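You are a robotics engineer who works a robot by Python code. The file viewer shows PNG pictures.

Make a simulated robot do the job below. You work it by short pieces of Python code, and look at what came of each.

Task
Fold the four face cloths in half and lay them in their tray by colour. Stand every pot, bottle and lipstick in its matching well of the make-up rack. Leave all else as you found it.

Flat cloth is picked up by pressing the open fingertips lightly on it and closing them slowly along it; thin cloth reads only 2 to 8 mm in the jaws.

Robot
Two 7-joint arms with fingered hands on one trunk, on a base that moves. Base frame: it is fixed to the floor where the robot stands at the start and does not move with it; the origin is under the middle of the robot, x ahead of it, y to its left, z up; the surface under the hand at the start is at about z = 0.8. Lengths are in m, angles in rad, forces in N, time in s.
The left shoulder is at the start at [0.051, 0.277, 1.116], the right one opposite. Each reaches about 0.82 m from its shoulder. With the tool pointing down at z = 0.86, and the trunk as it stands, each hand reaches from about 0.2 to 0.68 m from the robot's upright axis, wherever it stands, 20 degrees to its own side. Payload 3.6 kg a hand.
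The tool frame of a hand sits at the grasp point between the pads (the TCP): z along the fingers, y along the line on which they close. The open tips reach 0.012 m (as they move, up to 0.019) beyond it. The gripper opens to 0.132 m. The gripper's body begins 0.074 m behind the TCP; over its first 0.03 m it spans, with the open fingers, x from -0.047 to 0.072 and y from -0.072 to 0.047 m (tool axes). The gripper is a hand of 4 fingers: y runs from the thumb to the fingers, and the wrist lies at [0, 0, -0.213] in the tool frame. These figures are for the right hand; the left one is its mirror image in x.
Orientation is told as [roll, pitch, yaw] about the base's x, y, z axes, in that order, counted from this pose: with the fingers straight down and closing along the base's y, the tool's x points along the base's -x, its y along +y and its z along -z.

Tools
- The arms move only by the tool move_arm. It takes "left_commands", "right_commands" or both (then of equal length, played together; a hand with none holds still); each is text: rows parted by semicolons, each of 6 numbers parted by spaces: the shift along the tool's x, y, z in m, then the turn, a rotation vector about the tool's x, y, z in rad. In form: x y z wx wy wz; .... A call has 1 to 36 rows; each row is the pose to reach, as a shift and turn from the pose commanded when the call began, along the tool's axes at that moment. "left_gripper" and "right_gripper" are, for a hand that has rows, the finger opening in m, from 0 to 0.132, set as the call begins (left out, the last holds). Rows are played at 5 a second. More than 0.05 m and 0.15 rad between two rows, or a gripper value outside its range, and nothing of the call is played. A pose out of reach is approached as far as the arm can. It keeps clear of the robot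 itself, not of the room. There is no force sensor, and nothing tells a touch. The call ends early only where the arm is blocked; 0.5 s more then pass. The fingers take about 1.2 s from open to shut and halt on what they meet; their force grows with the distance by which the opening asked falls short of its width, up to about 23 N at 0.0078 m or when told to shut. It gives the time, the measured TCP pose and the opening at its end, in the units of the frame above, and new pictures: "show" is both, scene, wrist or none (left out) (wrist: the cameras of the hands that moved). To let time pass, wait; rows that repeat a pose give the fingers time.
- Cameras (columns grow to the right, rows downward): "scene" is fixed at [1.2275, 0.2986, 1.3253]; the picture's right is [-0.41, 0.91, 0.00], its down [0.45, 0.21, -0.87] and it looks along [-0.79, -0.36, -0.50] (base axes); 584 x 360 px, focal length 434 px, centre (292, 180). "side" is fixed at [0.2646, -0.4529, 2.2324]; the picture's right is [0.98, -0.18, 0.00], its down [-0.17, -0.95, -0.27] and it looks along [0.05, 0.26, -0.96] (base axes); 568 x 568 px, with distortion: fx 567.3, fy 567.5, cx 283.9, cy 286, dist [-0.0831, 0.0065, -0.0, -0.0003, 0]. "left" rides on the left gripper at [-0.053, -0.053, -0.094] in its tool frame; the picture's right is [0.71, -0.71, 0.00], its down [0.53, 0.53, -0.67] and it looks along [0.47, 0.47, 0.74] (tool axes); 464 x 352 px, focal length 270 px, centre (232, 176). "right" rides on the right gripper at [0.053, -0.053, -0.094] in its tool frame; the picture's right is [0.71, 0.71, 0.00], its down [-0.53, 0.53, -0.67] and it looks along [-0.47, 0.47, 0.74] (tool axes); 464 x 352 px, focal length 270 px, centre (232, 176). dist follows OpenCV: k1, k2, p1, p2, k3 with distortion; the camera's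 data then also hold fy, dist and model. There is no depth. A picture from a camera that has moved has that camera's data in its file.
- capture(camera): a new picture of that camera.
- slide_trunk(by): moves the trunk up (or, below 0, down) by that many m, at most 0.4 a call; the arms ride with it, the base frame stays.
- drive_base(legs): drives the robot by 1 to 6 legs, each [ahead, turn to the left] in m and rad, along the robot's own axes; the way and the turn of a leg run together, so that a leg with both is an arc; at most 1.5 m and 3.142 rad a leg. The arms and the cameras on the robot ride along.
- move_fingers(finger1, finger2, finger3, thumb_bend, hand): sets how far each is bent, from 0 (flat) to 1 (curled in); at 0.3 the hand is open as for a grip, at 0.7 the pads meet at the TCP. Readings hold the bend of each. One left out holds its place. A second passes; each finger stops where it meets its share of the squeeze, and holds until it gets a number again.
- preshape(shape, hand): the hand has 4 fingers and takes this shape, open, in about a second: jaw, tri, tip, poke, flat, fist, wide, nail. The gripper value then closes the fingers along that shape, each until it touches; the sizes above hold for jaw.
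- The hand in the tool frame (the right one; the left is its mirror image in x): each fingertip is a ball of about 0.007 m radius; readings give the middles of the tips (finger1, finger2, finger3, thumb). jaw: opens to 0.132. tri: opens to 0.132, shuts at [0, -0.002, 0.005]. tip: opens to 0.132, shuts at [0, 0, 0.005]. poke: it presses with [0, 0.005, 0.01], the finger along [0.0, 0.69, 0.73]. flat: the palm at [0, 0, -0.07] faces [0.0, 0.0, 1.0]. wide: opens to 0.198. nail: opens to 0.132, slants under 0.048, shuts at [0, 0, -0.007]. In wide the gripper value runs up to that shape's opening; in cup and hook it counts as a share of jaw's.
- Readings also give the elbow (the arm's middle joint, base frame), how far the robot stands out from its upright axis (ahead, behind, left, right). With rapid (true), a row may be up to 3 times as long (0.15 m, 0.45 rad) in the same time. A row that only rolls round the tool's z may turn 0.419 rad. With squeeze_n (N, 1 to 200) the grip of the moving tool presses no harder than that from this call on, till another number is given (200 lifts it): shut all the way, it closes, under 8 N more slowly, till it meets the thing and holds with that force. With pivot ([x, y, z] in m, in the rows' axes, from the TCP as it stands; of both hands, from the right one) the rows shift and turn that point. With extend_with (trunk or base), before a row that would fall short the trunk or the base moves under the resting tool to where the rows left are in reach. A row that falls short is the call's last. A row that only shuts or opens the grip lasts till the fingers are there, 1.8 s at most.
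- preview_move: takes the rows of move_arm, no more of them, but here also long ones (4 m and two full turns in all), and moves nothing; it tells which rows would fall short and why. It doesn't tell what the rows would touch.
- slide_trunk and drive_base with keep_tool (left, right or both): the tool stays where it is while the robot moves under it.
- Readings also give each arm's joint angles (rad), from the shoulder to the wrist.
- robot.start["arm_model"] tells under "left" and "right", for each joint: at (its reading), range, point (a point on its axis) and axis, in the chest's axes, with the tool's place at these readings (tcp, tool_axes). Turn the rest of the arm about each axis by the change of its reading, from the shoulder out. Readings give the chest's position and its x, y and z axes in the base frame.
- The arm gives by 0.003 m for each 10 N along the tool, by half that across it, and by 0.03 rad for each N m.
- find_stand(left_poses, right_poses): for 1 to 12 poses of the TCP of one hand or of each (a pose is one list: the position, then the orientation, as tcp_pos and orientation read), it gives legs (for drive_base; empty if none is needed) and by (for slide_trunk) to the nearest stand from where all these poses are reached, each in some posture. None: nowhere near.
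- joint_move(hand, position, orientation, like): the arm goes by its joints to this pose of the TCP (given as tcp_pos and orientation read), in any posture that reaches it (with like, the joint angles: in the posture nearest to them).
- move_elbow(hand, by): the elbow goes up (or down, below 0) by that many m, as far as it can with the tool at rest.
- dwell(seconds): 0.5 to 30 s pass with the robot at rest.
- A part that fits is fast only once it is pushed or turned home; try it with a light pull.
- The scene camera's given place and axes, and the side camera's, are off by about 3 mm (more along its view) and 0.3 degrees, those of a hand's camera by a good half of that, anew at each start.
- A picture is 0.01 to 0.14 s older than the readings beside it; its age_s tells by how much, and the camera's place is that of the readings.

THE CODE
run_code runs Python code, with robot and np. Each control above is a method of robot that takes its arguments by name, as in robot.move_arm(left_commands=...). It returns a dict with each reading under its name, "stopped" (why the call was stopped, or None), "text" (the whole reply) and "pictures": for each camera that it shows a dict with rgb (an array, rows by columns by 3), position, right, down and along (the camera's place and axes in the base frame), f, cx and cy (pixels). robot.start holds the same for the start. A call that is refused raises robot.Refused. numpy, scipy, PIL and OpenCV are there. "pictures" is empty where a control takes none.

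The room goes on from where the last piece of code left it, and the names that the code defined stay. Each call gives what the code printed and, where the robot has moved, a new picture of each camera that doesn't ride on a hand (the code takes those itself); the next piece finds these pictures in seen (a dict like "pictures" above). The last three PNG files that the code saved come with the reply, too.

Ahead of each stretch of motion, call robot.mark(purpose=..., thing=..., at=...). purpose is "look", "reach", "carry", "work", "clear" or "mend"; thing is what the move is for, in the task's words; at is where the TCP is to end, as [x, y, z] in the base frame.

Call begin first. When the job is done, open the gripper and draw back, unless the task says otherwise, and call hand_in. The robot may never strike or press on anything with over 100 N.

Request:
begin()

```text
The code runs in /workdir/runs/start0.
time_s: 0.0
left_tcp_pos: [0.4038, 0.1134, 1.0213]
left_orientation: [-0.001, 0.0, -0.001]
left_opening: 0.132
left_shape: jaw
left_bend: [0.3, 0.3, 0.3, 0.3]
left_fingertips: [[-0.073, 0.0005, 0.0049], [0.0003, 0.0734, 0.0056], [0.0728, -0.0003, 0.0049], [-0.0002, -0.0722, 0.0051]]
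left_joint angles: [1.527, 0.728, -0.901, 1.859, -1.424, 1.902, -0.101]
left_elbow: [0.3483, 0.3784, 1.1381]
right_tcp_pos: [0.4642, -0.3442, 0.9792]
right_orientation: [-0.002, 0.0, -0.002]
right_opening: 0.1319
right_shape: jaw
right_bend: [0.3, 0.3, 0.3, 0.3]
right_fingertips: [[0.0718, 0.0003, 0.0046], [0.0001, 0.0722, 0.0055], [-0.0723, 0.0006, 0.0052], [0.0003, -0.073, 0.0056]]
right_joint angles: [1.058, 1.098, -0.532, 1.759, 1.496, -2.011, -0.778]
right_elbow: [0.259, -0.5073, 1.0716]
trunk travel left (down, up): [-0.375, 0.301]
robot x, y, heading: [0.002, 0.0016, 0.005]
stands out: [0.544, 0.25, 0.445, 0.587]
chest position: [0.0114, 0.0003, 1.0986]
chest axes: [[0.9987, 0.0001, -0.0503], [-0.0001, 1.0, 0.0], [0.0503, 0.0, 0.9987]]
at 0 s; pictures: scene, side
```

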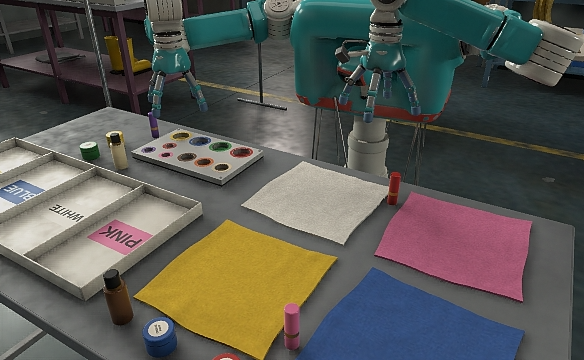

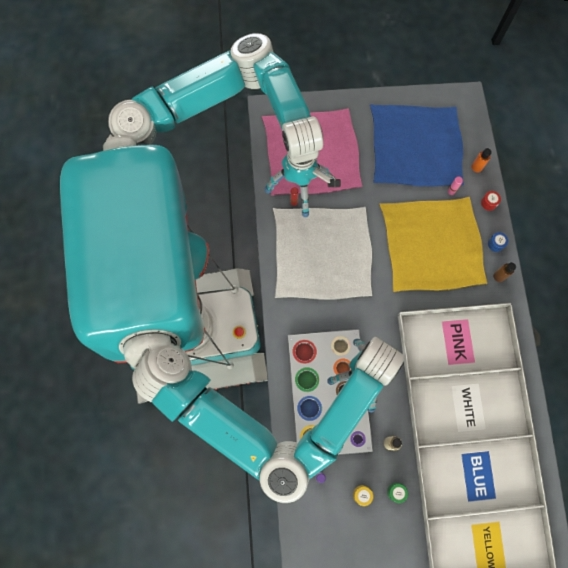

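```python
import numpy as np, cv2, json
from PIL import Image
print(robot.start.keys())
for k,v in robot.start.items():
    if k not in ('pictures','text'): print(k, v)
for k,p in robot.start['pictures'].items():
    print(k,{a:b for a,b in p.items() if a!='rgb'})
def save(p,name,s=2,box=None):
    im=Image.fromarray(p['rgb'] if isinstance(p,dict) else p)
    if box: im=im.crop(box)
    im=im.resize((int(im.width*s),int(im.height*s)),Image.BICUBIC); im.save(name)
P0=robot.start['pictures']
L=robot.capture(camera='left'); R=robot.capture(camera='right')
print(L.keys())
save(P0['scene'],'a.png',3)
save(P0['side'],'b.png',3,(230,60,568,568))
im=np.concatenate([L['pictures']['left']['rgb'],R['pictures']['right']['rgb']],1)
save(im,'c.png',2)
```

```text
dict_keys(['stopped', 'text', 'time_s', 'left_tcp_pos', 'left_orientation', 'left_opening', 'left_shape', 'left_bend', 'left_fingertips', 'left_joint angles', 'left_elbow', 'right_tcp_pos', 'right_orientation', 'right_opening', 'right_shape', 'right_bend', 'right_fingertips', 'right_joint angles', 'right_elbow', 'trunk travel left (down, up)', 'robot x, y, heading', 'stands out', 'chest position', 'chest axes', 'pictures', 'arm_model'])
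stopped None
time_s 0.0
left_tcp_pos [0.4038, 0.1134, 1.0213]
left_orientation [-0.001, 0.0, -0.001]
left_opening 0.132
left_shape jaw
left_bend [0.3, 0.3, 0.3, 0.3]
left_fingertips [[-0.073, 0.0005, 0.0049], [0.0003, 0.0734, 0.0056], [0.0728, -0.0003, 0.0049], [-0.0002, -0.0722, 0.0051]]
left_joint angles [1.527, 0.728, -0.901, 1.859, -1.424, 1.902, -0.101]
left_elbow [0.3483, 0.3784, 1.1381]
right_tcp_pos [0.4642, -0.3442, 0.9792]
right_orientation [-0.002, 0.0, -0.002]
right_opening 0.1319
right_shape jaw
right_bend [0.3, 0.3, 0.3, 0.3]
right_fingertips [[0.0718, 0.0003, 0.0046], [0.0001, 0.0722, 0.0055], [-0.0723, 0.0006, 0.0052], [0.0003, -0.073, 0.0056]]
right_joint angles [1.058, 1.098, -0.532, 1.759, 1.496, -2.011, -0.778]
right_elbow [0.259, -0.5073, 1.0716]
trunk travel left (down, up) [-0.375, 0.301]
robot x, y, heading [0.002, 0.0016, 0.005]
stands out [0.544, 0.25, 0.445, 0.587]
chest position [0.0114, 0.0003, 1.0986]
chest axes [[0.9987, 0.0001, -0.0503], [-0.0001, 1.0, 0.0], [0.0503, 0.0, 0.9987]]
arm_model {'left': {'at': [1.52734, 0.72763, -0.89989, 1.85843, -1.42436, 1.90276, -0.10088], 'range': [[-1.15192, 2.96706], [-0.40143, 2.56563], [-2.56563, 2.56563], [0.03491, 2.51327], [-2.86234, 2.86234], [-2.00713, 2.00713], [-3.00197, 3.00197]], 'point': [[0.0189, 0.2146, 0.0015], [0.0389, 0.277, 0.0198], [0.124, 0.3151, 0.0279], [0.3328, 0.3791, 0.0573], [0.3684, 0.2967, 0.0932], [0.3838, 0.1125, 0.1579], [0.3866, 0.1125, 0.1029]], 'axis': [[0.0003, -0.9553, -0.2955], [0.0426, -0.2952, 0.9545], [-0.909, -0.4079, -0.0856], [0.2244, -0.3059, -0.9252], [-0.079, 0.9406, -0.3301], [0.9936, 0.1009, 0.0499], [-0.0502, -0.0001, 0.9987]], 'slides': [False, False, False, False, False, False, False], 'tcp': [0.3945, 0.1125, -0.0548], 'tool_axes': [[-0.9987, -0.0003, -0.0502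], [-0.0003, 1.0, 0.0001], [0.0502, 0.0001, -0.9987]]}, 'right': {'at': [1.05767, 1.09746, -0.53198, 1.75894, 1.49487, -2.01079, -0.77772], 'range': [[-1.15192, 2.96706], [-0.40143, 2.56563], [-2.56563, 2.56563], [0.03491, 2.51327], [-2.86234, 2.86234], [-2.00713, 2.00713], [-3.00197, 3.00197]], 'point': [[0.0189, -0.2146, 0.0015], [0.0364, -0.2796, 0.0113], [0.0933, -0.353, 0.0005], [0.2478, -0.5097, -0.0118], [0.3257, -0.4699, 0.0294], [0.4455, -0.3435, 0.1188], [0.4483, -0.3435, 0.0639]], 'axis': [[-0.0003, -0.9553, 0.2955], [-0.4901, -0.2575, -0.8328], [0.6087, -0.785, -0.1155], [-0.2891, -0.355, 0.889], [0.612, 0.6456, 0.4568], [0.712, -0.7012, 0.0369], [0.0507, -0.0011, -0.9987]], 'slides': [False, False, False, False, False, False, False], 'tcp': [0.4563, -0.3437, -0.0938], 'tool_axes': [[-0.9987, -0.0008, -0.0507], [-0.0007, 1.0, -0.0011], [0.0507, -0.0011, -0.9987]]}}
scene {'position': array([1.2275, 0.2986, 1.3253]), 'right': array([-0.4142,  0.9102,  0.    ]), 'down': array([ 0.4534,  0.2063, -0.8671]), 'along': array([-0.7892, -0.3592, -0.4981]), 'f': 434.3, 'cx': 292.0, 'cy': 180.0, 'age_s': 0.093}
right {'position': array([ 0.4118, -0.3964,  1.0717]), 'right': array([-7.065e-01,  7.077e-01, -1.000e-04]), 'down': array([0.5262, 0.5255, 0.6686]), 'along': array([ 0.4732,  0.4722, -0.7437]), 'f': 270.0, 'cx': 232.0, 'cy': 176.0, 'age_s': 0.053}
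left {'position': array([0.4564, 0.0587, 1.1155]), 'right': array([-7.057e-01, -7.085e-01,  4.000e-04]), 'down': array([-0.5266,  0.5251,  0.6685]), 'along': array([-0.4739,  0.4716, -0.7436]), 'f': 270.0, 'cx': 232.0, 'cy': 176.0, 'age_s': 0.031}
side {'position': array([ 0.2646, -0.4529,  2.2324]), 'right': array([ 0.9836, -0.1804,  0.    ]), 'down': array([-0.1738, -0.9477, -0.2677]), 'along': array([ 0.0483,  0.2633, -0.9635]), 'f': 567.3, 'cx': 283.9, 'cy': 286.0, 'fy': 567.5, 'dist': array([-0.0831,  0.0065, -0.    , -0.0003,  0.    ]), 'model': 'radial', 'age_s': 0.12}
dict_keys(['stopped', 'text', 'taken', 'pictures'])
at 0 s; pictures: a.png, b.png, c.png
```

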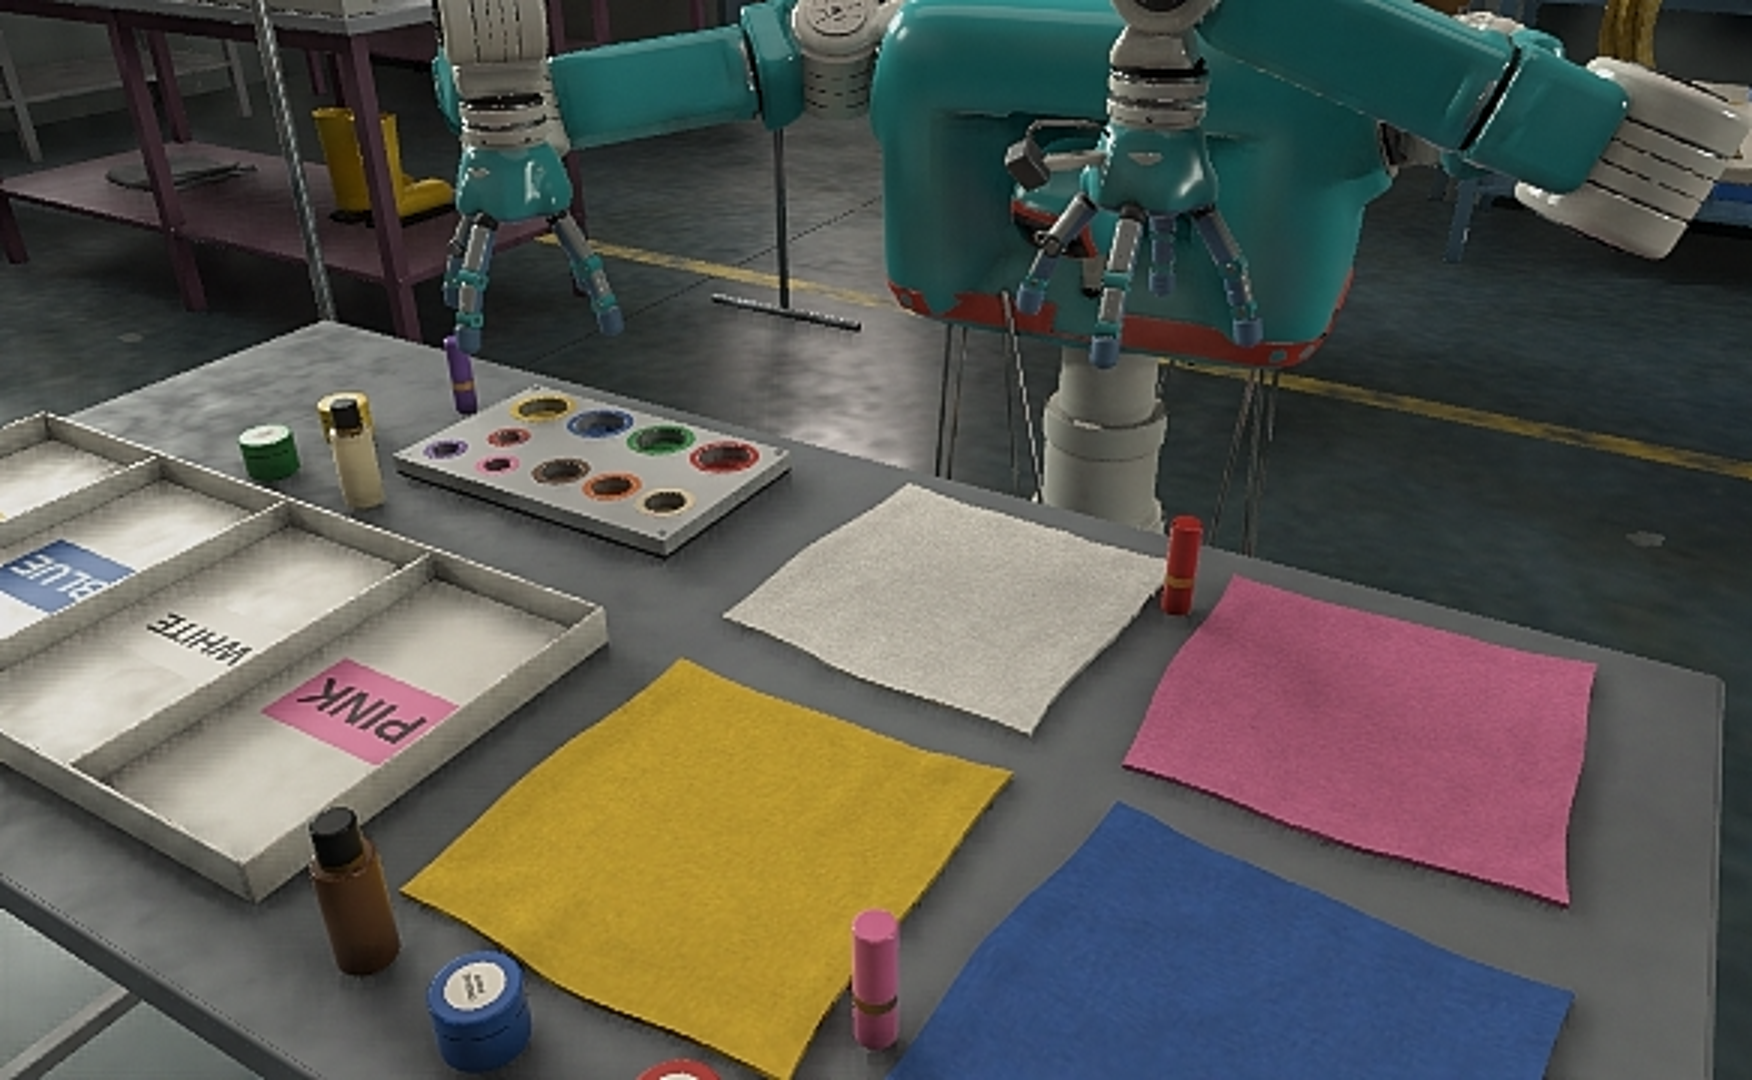

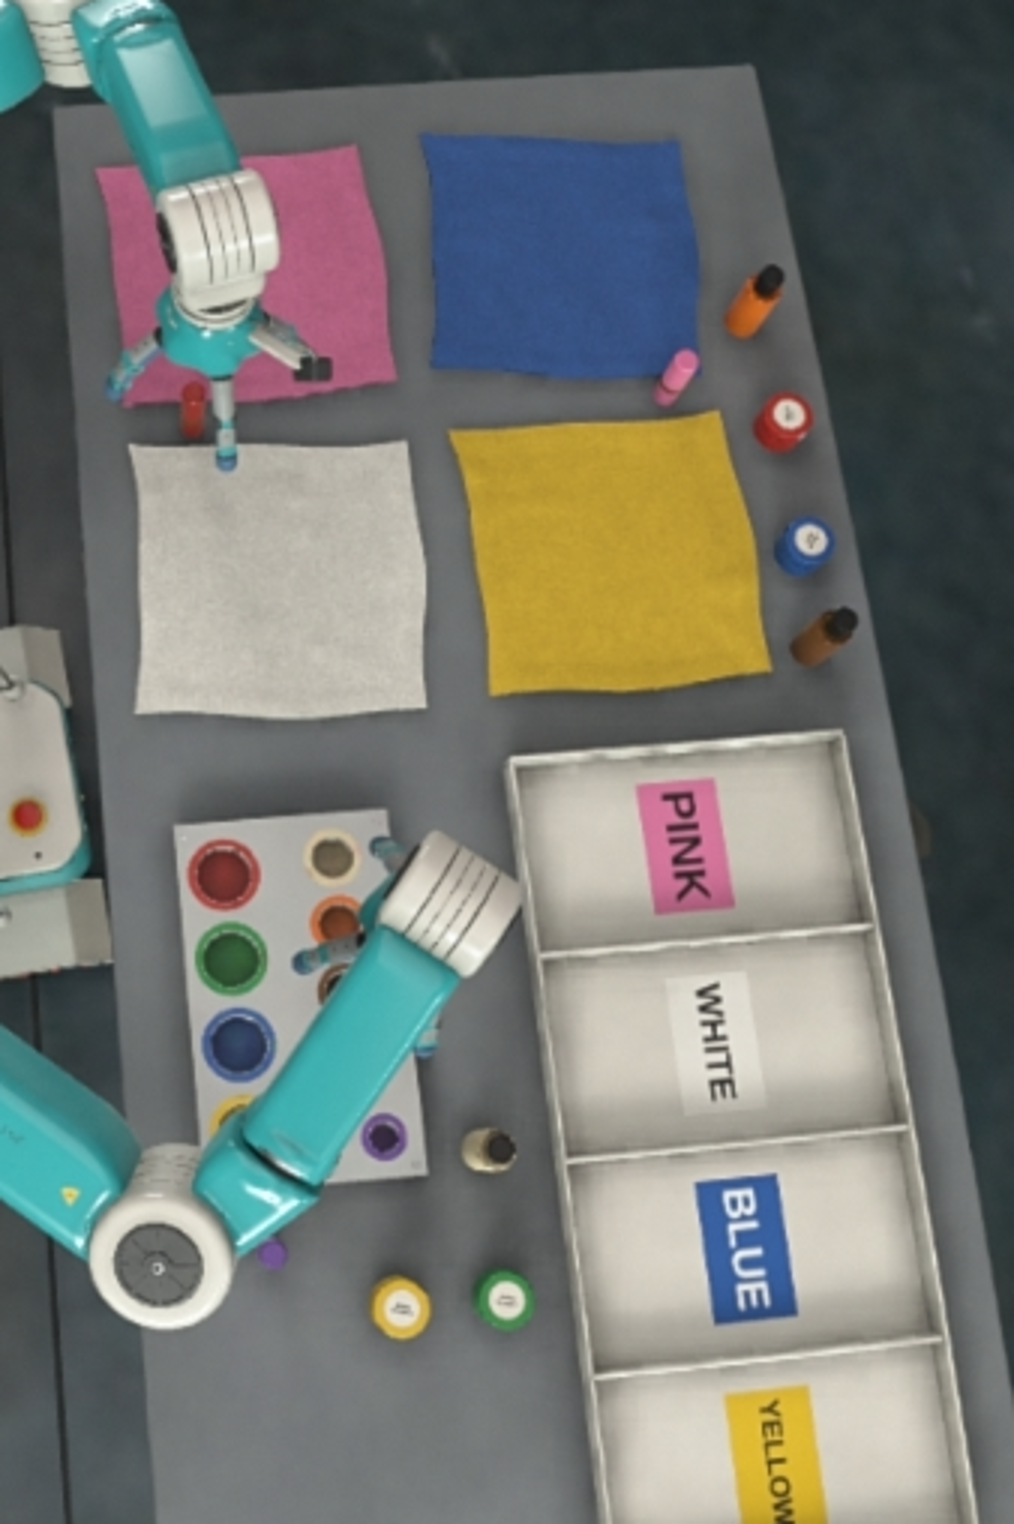

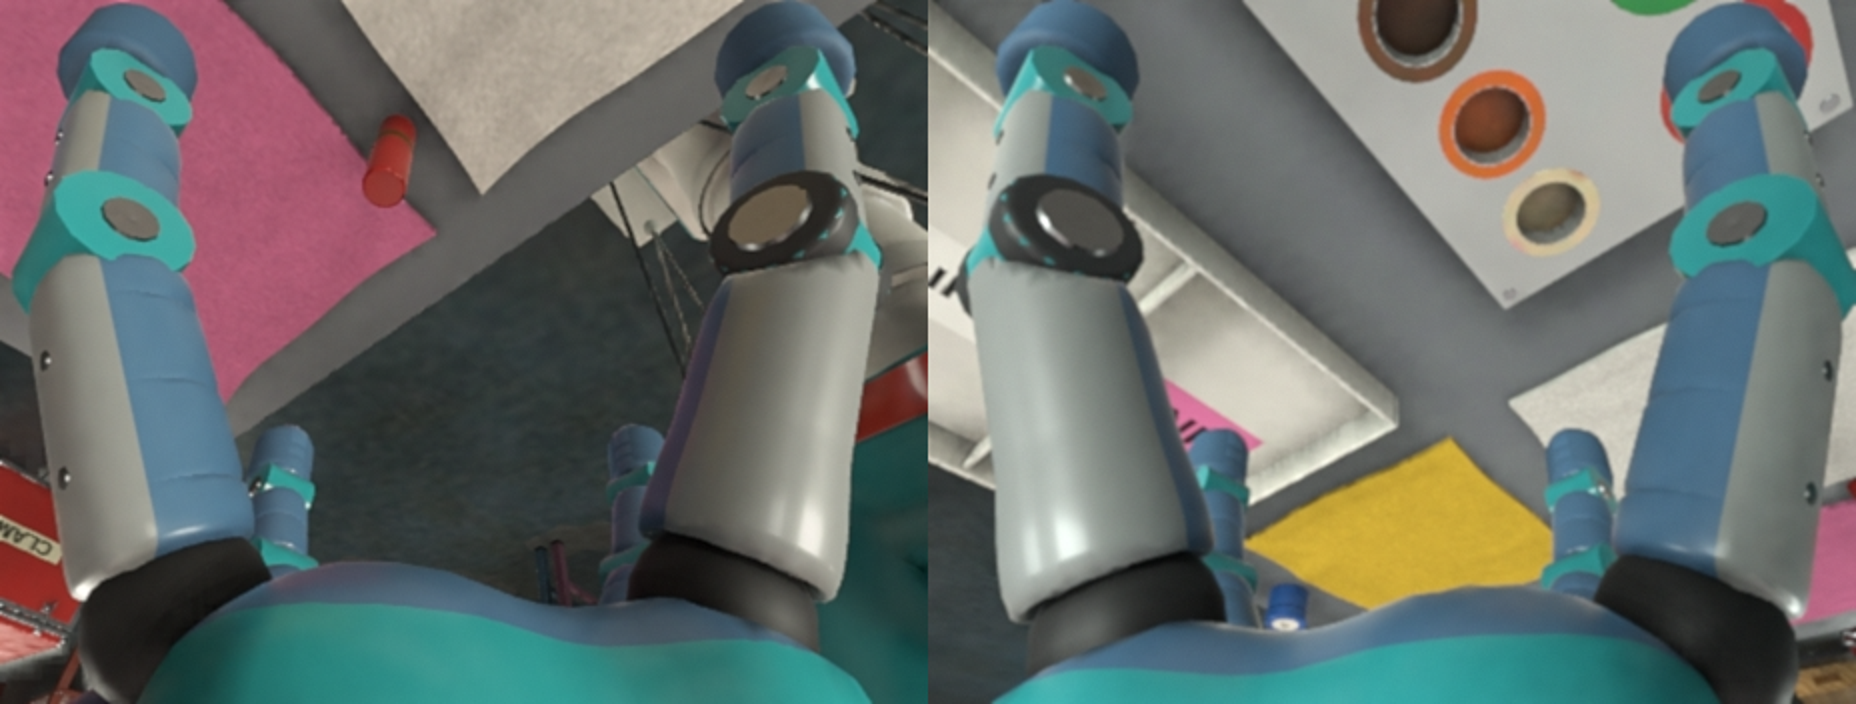

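```python
from scipy.spatial.transform import Rotation as Rot
def ray(p,u,v):
    fy=p.get('fy',p['f'])
    if 'dist' in p:
        K=np.array([[p['f'],0,p['cx']],[0,fy,p['cy']],[0,0,1]])
        x,y=cv2.undistortPoints(np.array([[[u,v]]],float),K,np.array(p['dist']))[0,0]
    else: x,y=(u-p['cx'])/p['f'],(v-p['cy'])/fy
    d=np.array(p['along'])+x*np.array(p['right'])+y*np.array(p['down'])
    return np.array(p['position']),d/np.linalg.norm(d)
def onz(p,u,v,z):
    o,d=ray(p,u,v); return o+d*(z-o[2])/d[2]
def proj(p,X):
    X=np.asarray(X,float)-np.array(p['position'])
    z=X@np.array(p['along']); x=X@np.array(p['right'])/z; y=X@np.array(p['down'])/z
    if 'dist' in p:
        k1,k2,p1,p2,k3=p['dist']; r2=x*x+y*y; s=1+k1*r2+k2*r2*r2+k3*r2**3
        x,y=x*s+2*p1*x*y+p2*(r2+2*x*x), y*s+p1*(r2+2*y*y)+2*p2*x*y
    return np.stack([p['cx']+p['f']*x,p['cy']+p.get('fy',p['f'])*y],-1)
def tri(*obs):
    A=np.zeros((3,3));b=np.zeros(3);rs=[]
    for p,u,v in obs:
        o,d=ray(p,u,v);M=np.eye(3)-np.outer(d,d);A+=M;b+=M@o;rs.append((o,M))
    X=np.linalg.solve(A,b)
    return X,[float(np.linalg.norm(M@(X-o))) for o,M in rs]
np.set_printoptions(precision=4,suppress=True,linewidth=160)
sc,sd=P0['scene'],P0['side']
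# corners (in the enlarged pictures: scene x3, side x3 from (230,60))
def S(u,v): return (sc,u/3-0.5+0.5,v/3-0.5+0.5)
def D(u,v): return (sd,230+u/3,60+v/3)
prs={'white near-right':(S(909,484),D(136,713)),'white far-right':(S(723,615),D(426,708)),'white far-left':(S(1031,735),D(407,441)),
'yellow near-right':(S(682,658),D(490,695)),'yellow near-left':(S(1013,772),D(449,431)),'yellow far-right':(S(401,889),D(772,671)),
'pink near-left':(S(1596,664),D(96,168)),'pink far-left':(S(1568,904),D(357,146)),'pink far-right':(S(1124,766),D(396,380)),
'blue near-right':(S(1119,801),D(432,367)),'blue near-left':(S(1574,993),D(420,134)),
'table near-left':(S(1724,680),D(54,107)),
'rack a':(S(790,450),D(174,825)),'rack b':(S(666,543),D(386,809)),'rack c':(S(396,455),D(427,1175)),
'tray a':(S(604,606),D(507,759)),'tray b':(S(246,866),D(843,731)),
'w red':(S(724,456),D(224,874)),'w green':(S(660,438),D(231,959)),'w blue':(S(600,422),D(239,1044)),'w cream':(S(666,501),D(332,857)),'w purple':(S(446,449),D(384,1137)),
'brown top':(S(334,822),D(845,620)),'bluepot top':(S(476,985),D(812,540)),'pinklip top':(S(876,925),D(685,360)),'redlip top':(S(1186,524),D(193,393)),
'cream top':(S(344,404),D(501,1148)),'green top':(S(265,434),D(507,1301)),'purple top':(S(455,340),D(272,1254))}
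for k,(a,b) in prs.items(): print(k,*tri(a,b))
def topview(p,z,x0=0.2,x1=1.0,y0=-0.95,y1=0.55,res=0.001):
    xs=np.arange(x1,x0,-res); ys=np.arange(y1,y0,-res)
    X,Y=np.meshgrid(xs,ys,indexing='ij')
    uv=proj(p,np.stack([X,Y,np.full_like(X,z)],-1)).astype(np.float32)-0.5
    return cv2.remap(p['rgb'],uv[...,0],uv[...,1],cv2.INTER_CUBIC)
def grid(im,x0,x1,y0,y1,res,step=0.05):
    im=im.copy()
    for x in np.arange(np.ceil(x0/step)*step,x1,step):
        r=int(round((x1-x)/res)); ov=im.copy(); cv2.line(ov,(0,r),(im.shape[1],r),(0,255,255),1); im=cv2.addWeighted(ov,.3,im,.7,0); cv2.putText(im,'%.2f'%x,(2,r-2),0,0.4,(255,255,0),1)
    for y in np.arange(np.ceil(y0/step)*step,y1,step):
        c=int(round((y1-y)/res)); ov=im.copy(); cv2.line(ov,(c,0),(c,im.shape[0]),(0,255,255),1); im=cv2.addWeighted(ov,.3,im,.7,0); cv2.putText(im,'%.2f'%y,(c+2,12),0,0.4,(255,255,0),1)
    return im
def tv(p,z,name,x0=0.2,x1=1.0,y0=-0.95,y1=0.55,res=0.001,step=0.05):
    im=grid(topview(p,z,x0,x1,y0,y1,res),x0,x1,y0,y1,res,step)
    if name: Image.fromarray(im).save(name)
    return im
tv(sd,0.8,'a.png'); tv(sc,0.8,'b.png')
```

```text
white near-right [ 0.3081 -0.0896  0.8077] [0.0009079193220821489, 0.0009079193220821604]
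white far-right [ 0.5553 -0.1305  0.809 ] [0.0014732169963986598, 0.0014732169963986746]
white far-left [0.5944 0.1165 0.8087] [0.001304498293686879, 0.001304498293686756]
yellow near-right [ 0.613  -0.1292  0.8084] [0.0013537312699617179, 0.0013537312699616589]
yellow near-left [0.6341 0.1186 0.8098] [0.0010244620400834763, 0.0010244620400834523]
yellow far-right [ 0.8632 -0.1529  0.8087] [0.002118419801367931, 0.002118419801367974]
pink near-left [0.3652 0.4429 0.8116] [0.00024378646606656806, 0.00024378646606657182]
pink far-left [0.6155 0.4237 0.8111] [0.0012064587921875882, 0.0012064587921876624]
pink far-right [0.5982 0.1778 0.8076] [0.0011561231218867184, 0.0011561231218866696]
blue near-right [0.6333 0.1839 0.8098] [0.0012749325531128486, 0.0012749325531127838]
blue near-left [0.6785 0.4265 0.8103] [0.0009914369397679048, 0.0009914369397682635]
table near-left [0.3371 0.5232 0.8037] [0.0006813012096767469, 0.000681301209676763]
rack a [ 0.3223 -0.1961  0.8252] [8.364201962677828e-05, 8.36420196267742e-05]
rack b [ 0.5001 -0.2129  0.8204] [0.0015463710688556635, 0.0015463710688556596]
rack c [ 0.4686 -0.5113  0.8216] [0.0022884756757351687, 0.002288475675735338]
tray a [ 0.609  -0.1924  0.8318] [0.000583792306758403, 0.0005837923067583873]
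tray b [ 0.9002 -0.2205  0.8309] [0.0024148104882877166, 0.002414810488287532]
w red [ 0.3555 -0.2438  0.8244] [0.000344254282150493, 0.00034425428215053574]
w green [ 0.3478 -0.3141  0.8246] [0.00033783980823356264, 0.0003378398082335139]
w blue [ 0.3411 -0.383   0.8244] [0.00030367239040562526, 0.0003036723904055313]
w cream [ 0.4467 -0.2457  0.8241] [0.0008833687491836298, 0.0008833687491836211]
w purple [ 0.4417 -0.4767  0.8225] [0.0008155241393637618, 0.0008155241393636885]
brown top [ 0.9016 -0.1395  0.8933] [0.0016229070062599928, 0.0016229070062600756]
bluepot top [ 0.9189 -0.0502  0.84  ] [0.002091891272894019, 0.0020918912728939616]
pinklip top [0.8387 0.1209 0.8773] [0.0006472644119954727, 0.0006472644119953291]
redlip top [0.4057 0.1652 0.877 ] [0.00015482837881861233, 0.0001548283788186159]
cream top [ 0.5195 -0.5005  0.8928] [0.0006654564478757788, 0.0006654564478760192]
green top [ 0.5082 -0.6172  0.8382] [0.0011737427643669798, 0.0011737427643669508]
purple top [ 0.3333 -0.5461  0.8751] [0.0001212031363040756, 0.00012120313630412334]
at 0 s; pictures: a.png, b.png
```

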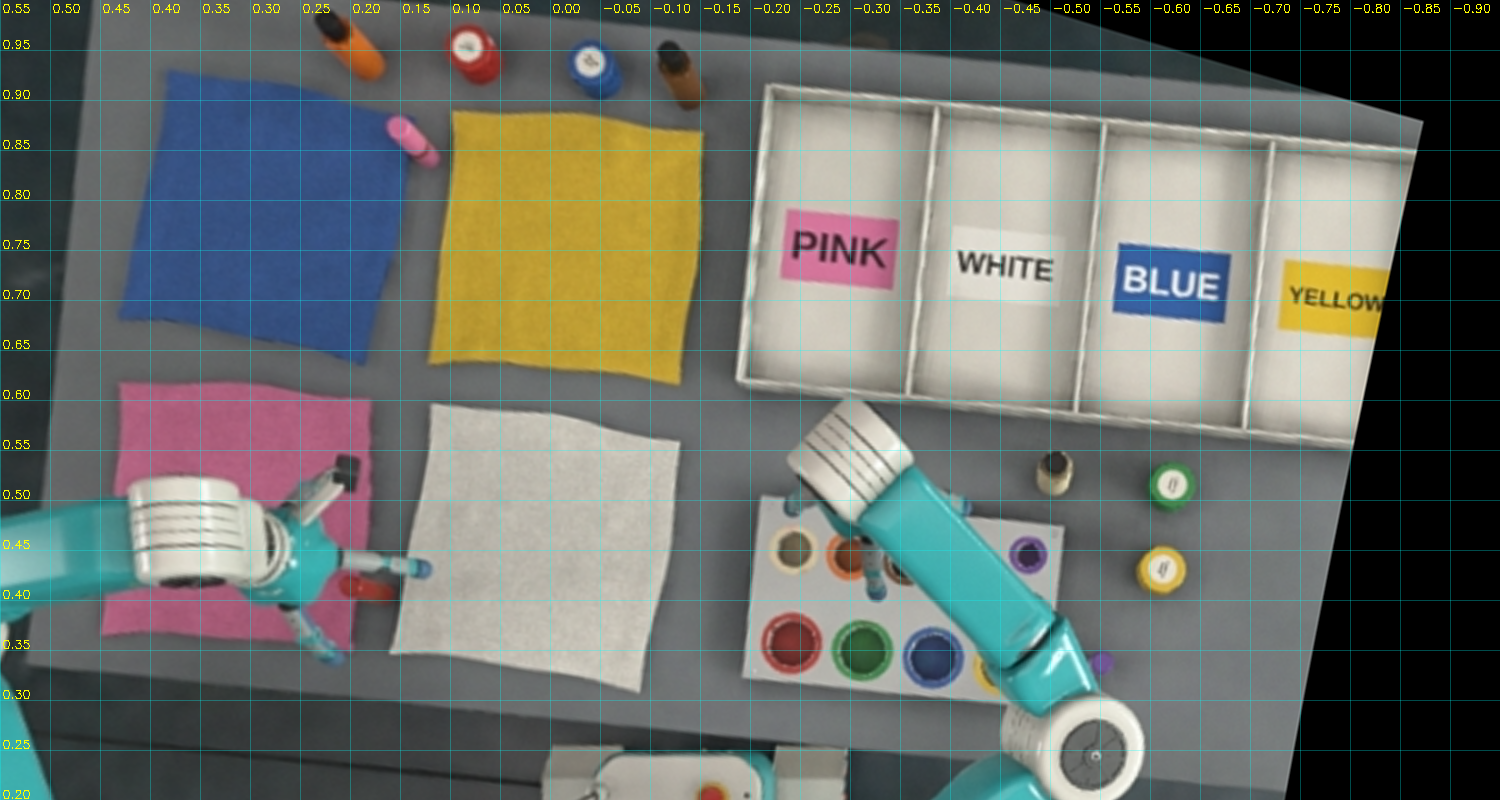

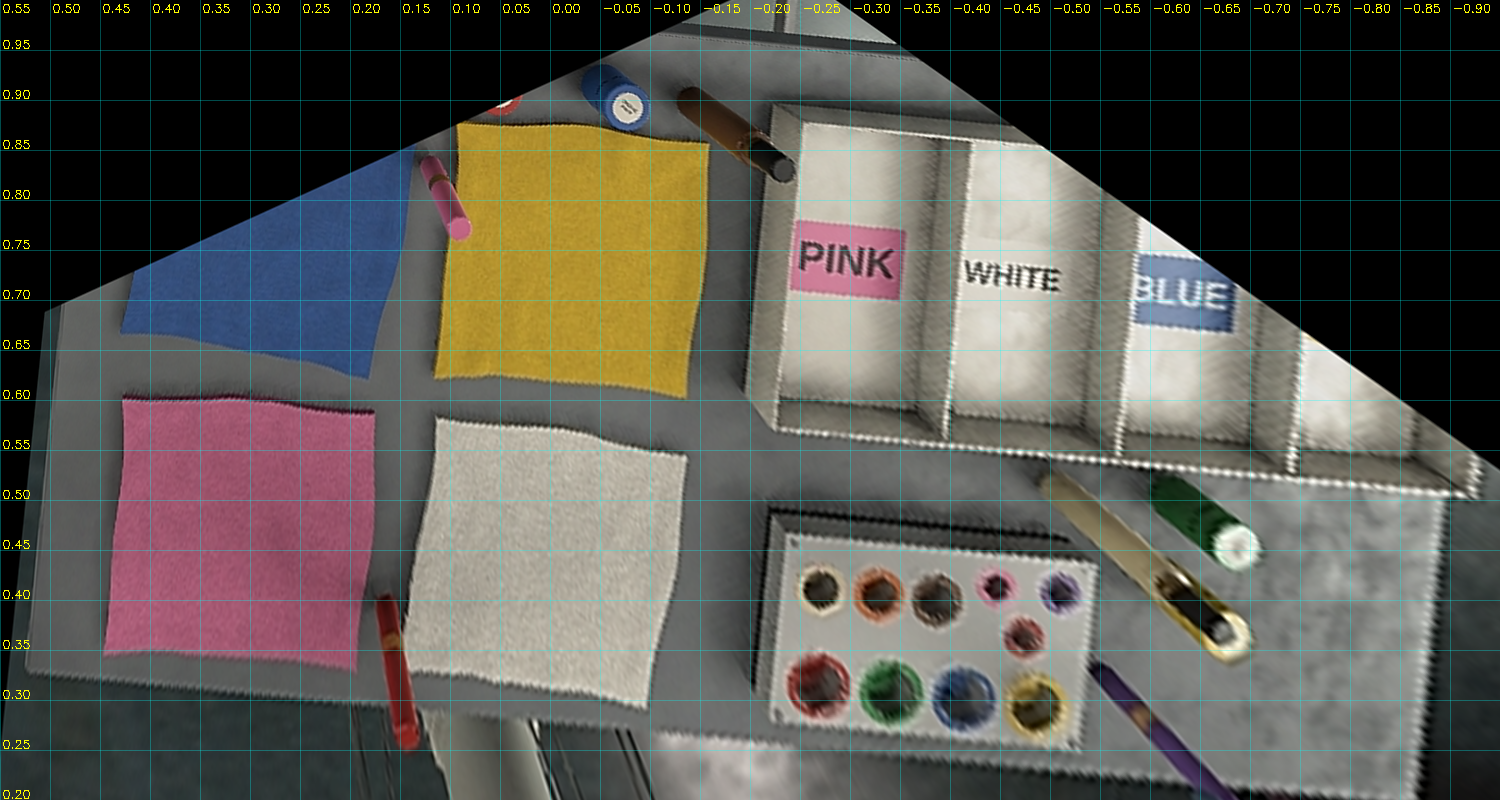

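```python
def g(im,gamma=0.6): return (255*(im/255.)**gamma).astype(np.uint8)
save(g(sc['rgb']),'a.png',6,(0,240,200,360))
save(g(sd['rgb']),'b.png',4,(50,130,330,430))
save(g(sc['rgb']),'c.png',5,(270,40,500,220))
for z in (0.05,0.15,0.3): print(z,onz(sd,268,380,z),onz(sd,248,269,z),onz(sd,140,402,z))
for name,pos in {'far bluepot':[0.92,-0.05,0.83],'orange':[0.93,0.18,0.86],'yellowtray far':[0.82,-0.79,0.82],'blue far':[0.9,0.27,0.81],'cream well':[0.447,-0.246,0.87]}.items():
    for h in ('left','right'):
        r=robot.find_stand(**{h+'_poses':[pos+[0,0,0]]})
        print(name,h,r['text'])
```

```text
0.05 [ 0.2469 -0.2125  0.05  ] [0.2446 0.2395 0.05  ] [-0.2479 -0.2086  0.05  ]
0.15 [ 0.2477 -0.2235  0.15  ] [0.2455 0.2077 0.15  ] [-0.2244 -0.2198  0.15  ]
0.3 [ 0.2489 -0.24    0.3   ] [0.2469 0.1601 0.3   ] [-0.1892 -0.2366  0.3   ]
far bluepot left legs: [[0.0, -0.785], [0.2121, 0.0], [0.0, -0.262]]
by: 0.0
far bluepot right legs: [[0.15, 0.0], [0.0, 1.047]]
by: 0.0
orange left legs: [[0.0, 0.464], [0.1677, 0.0], [0.0, -1.511]]
by: 0.0
orange right legs: [[0.0, 0.96], [0.9155, 0.0], [0.0, -0.96]]
by: 0.0
yellowtray far left legs: [[0.0, -1.311], [1.1643, 0.0], [0.0, 1.311]]
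by: 0.0
yellowtray far right legs: [[0.0, -1.25], [0.4743, 0.0], [0.0, 2.297]]
by: 0.0
blue far left legs: [[0.0, 0.785], [0.2121, 0.0], [0.0, -1.833]]
by: 0.0
blue far right legs: [[0.0, 0.785], [0.2121, 0.0], [0.0, 0.785]]
by: 0.0
cream well left legs: [[0.0, -0.785], [0.2121, 0.0], [0.0, 0.785]]
by: 0.0
cream well right legs: []
by: 0.0
at 0 s; pictures: scene, side, a.png, b.png, c.png
```

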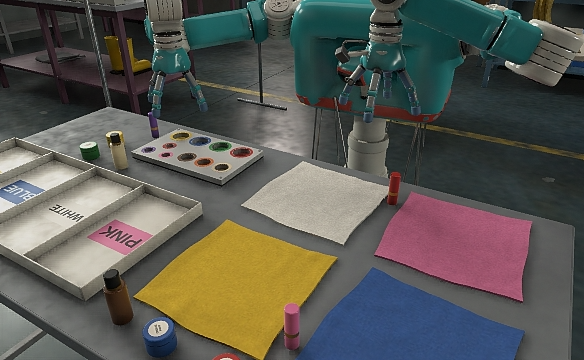

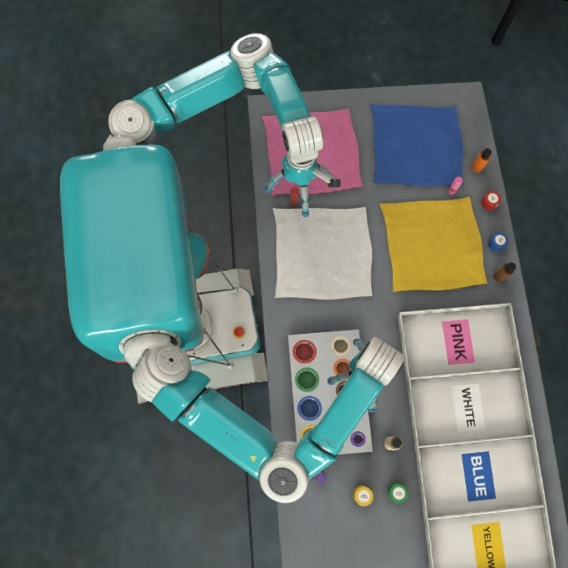

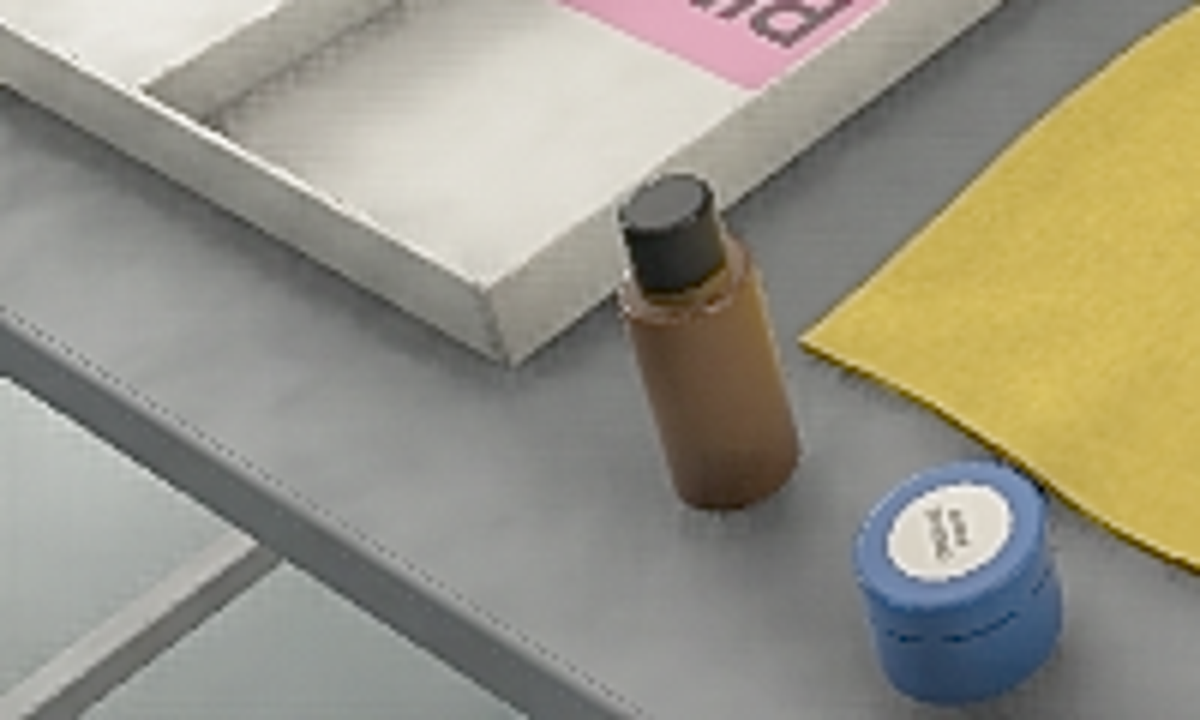

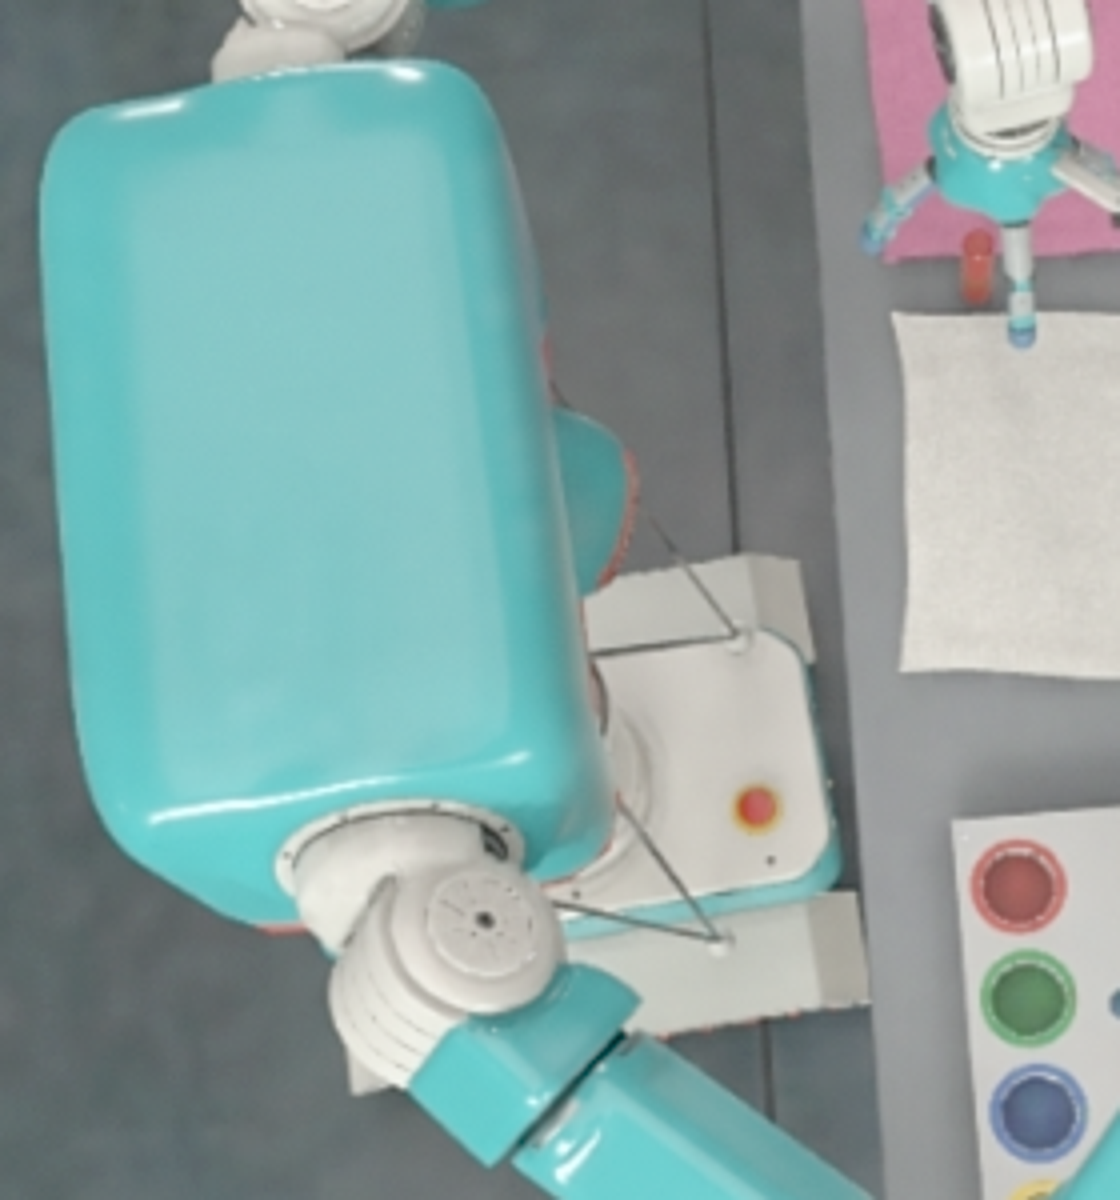

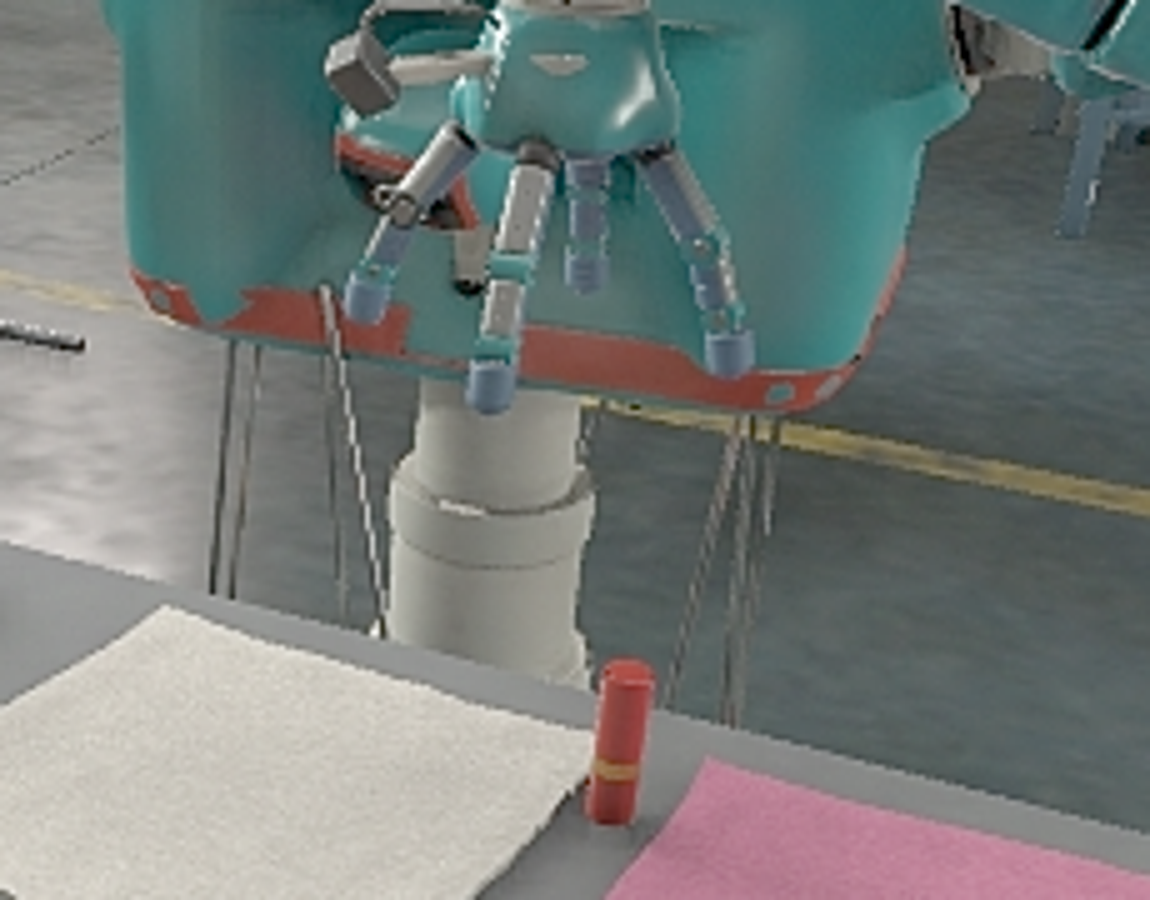

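```python
def avg(cam,n=6):
    ps=[robot.capture(camera=cam)['pictures'][cam] for i in range(n)]
    p=dict(ps[-1]); p['rgb']=np.mean([q['rgb'].astype(float) for q in ps],0).round().astype(np.uint8); return p
sc=avg('scene'); sd=avg('side'); lf=avg('left'); rt=avg('right')
sc0,sd0,lf0,rt0=sc,sd,lf,rt
save(g(sc['rgb']),'a.png',8,(285,80,445,200))
save(g(sd['rgb']),'b.png',7,(150,220,280,400))
save(g(lf['rgb']),'c.png',6,(280,20,464,240))
```

```text
at 0 s; pictures: a.png, b.png, c.png
```

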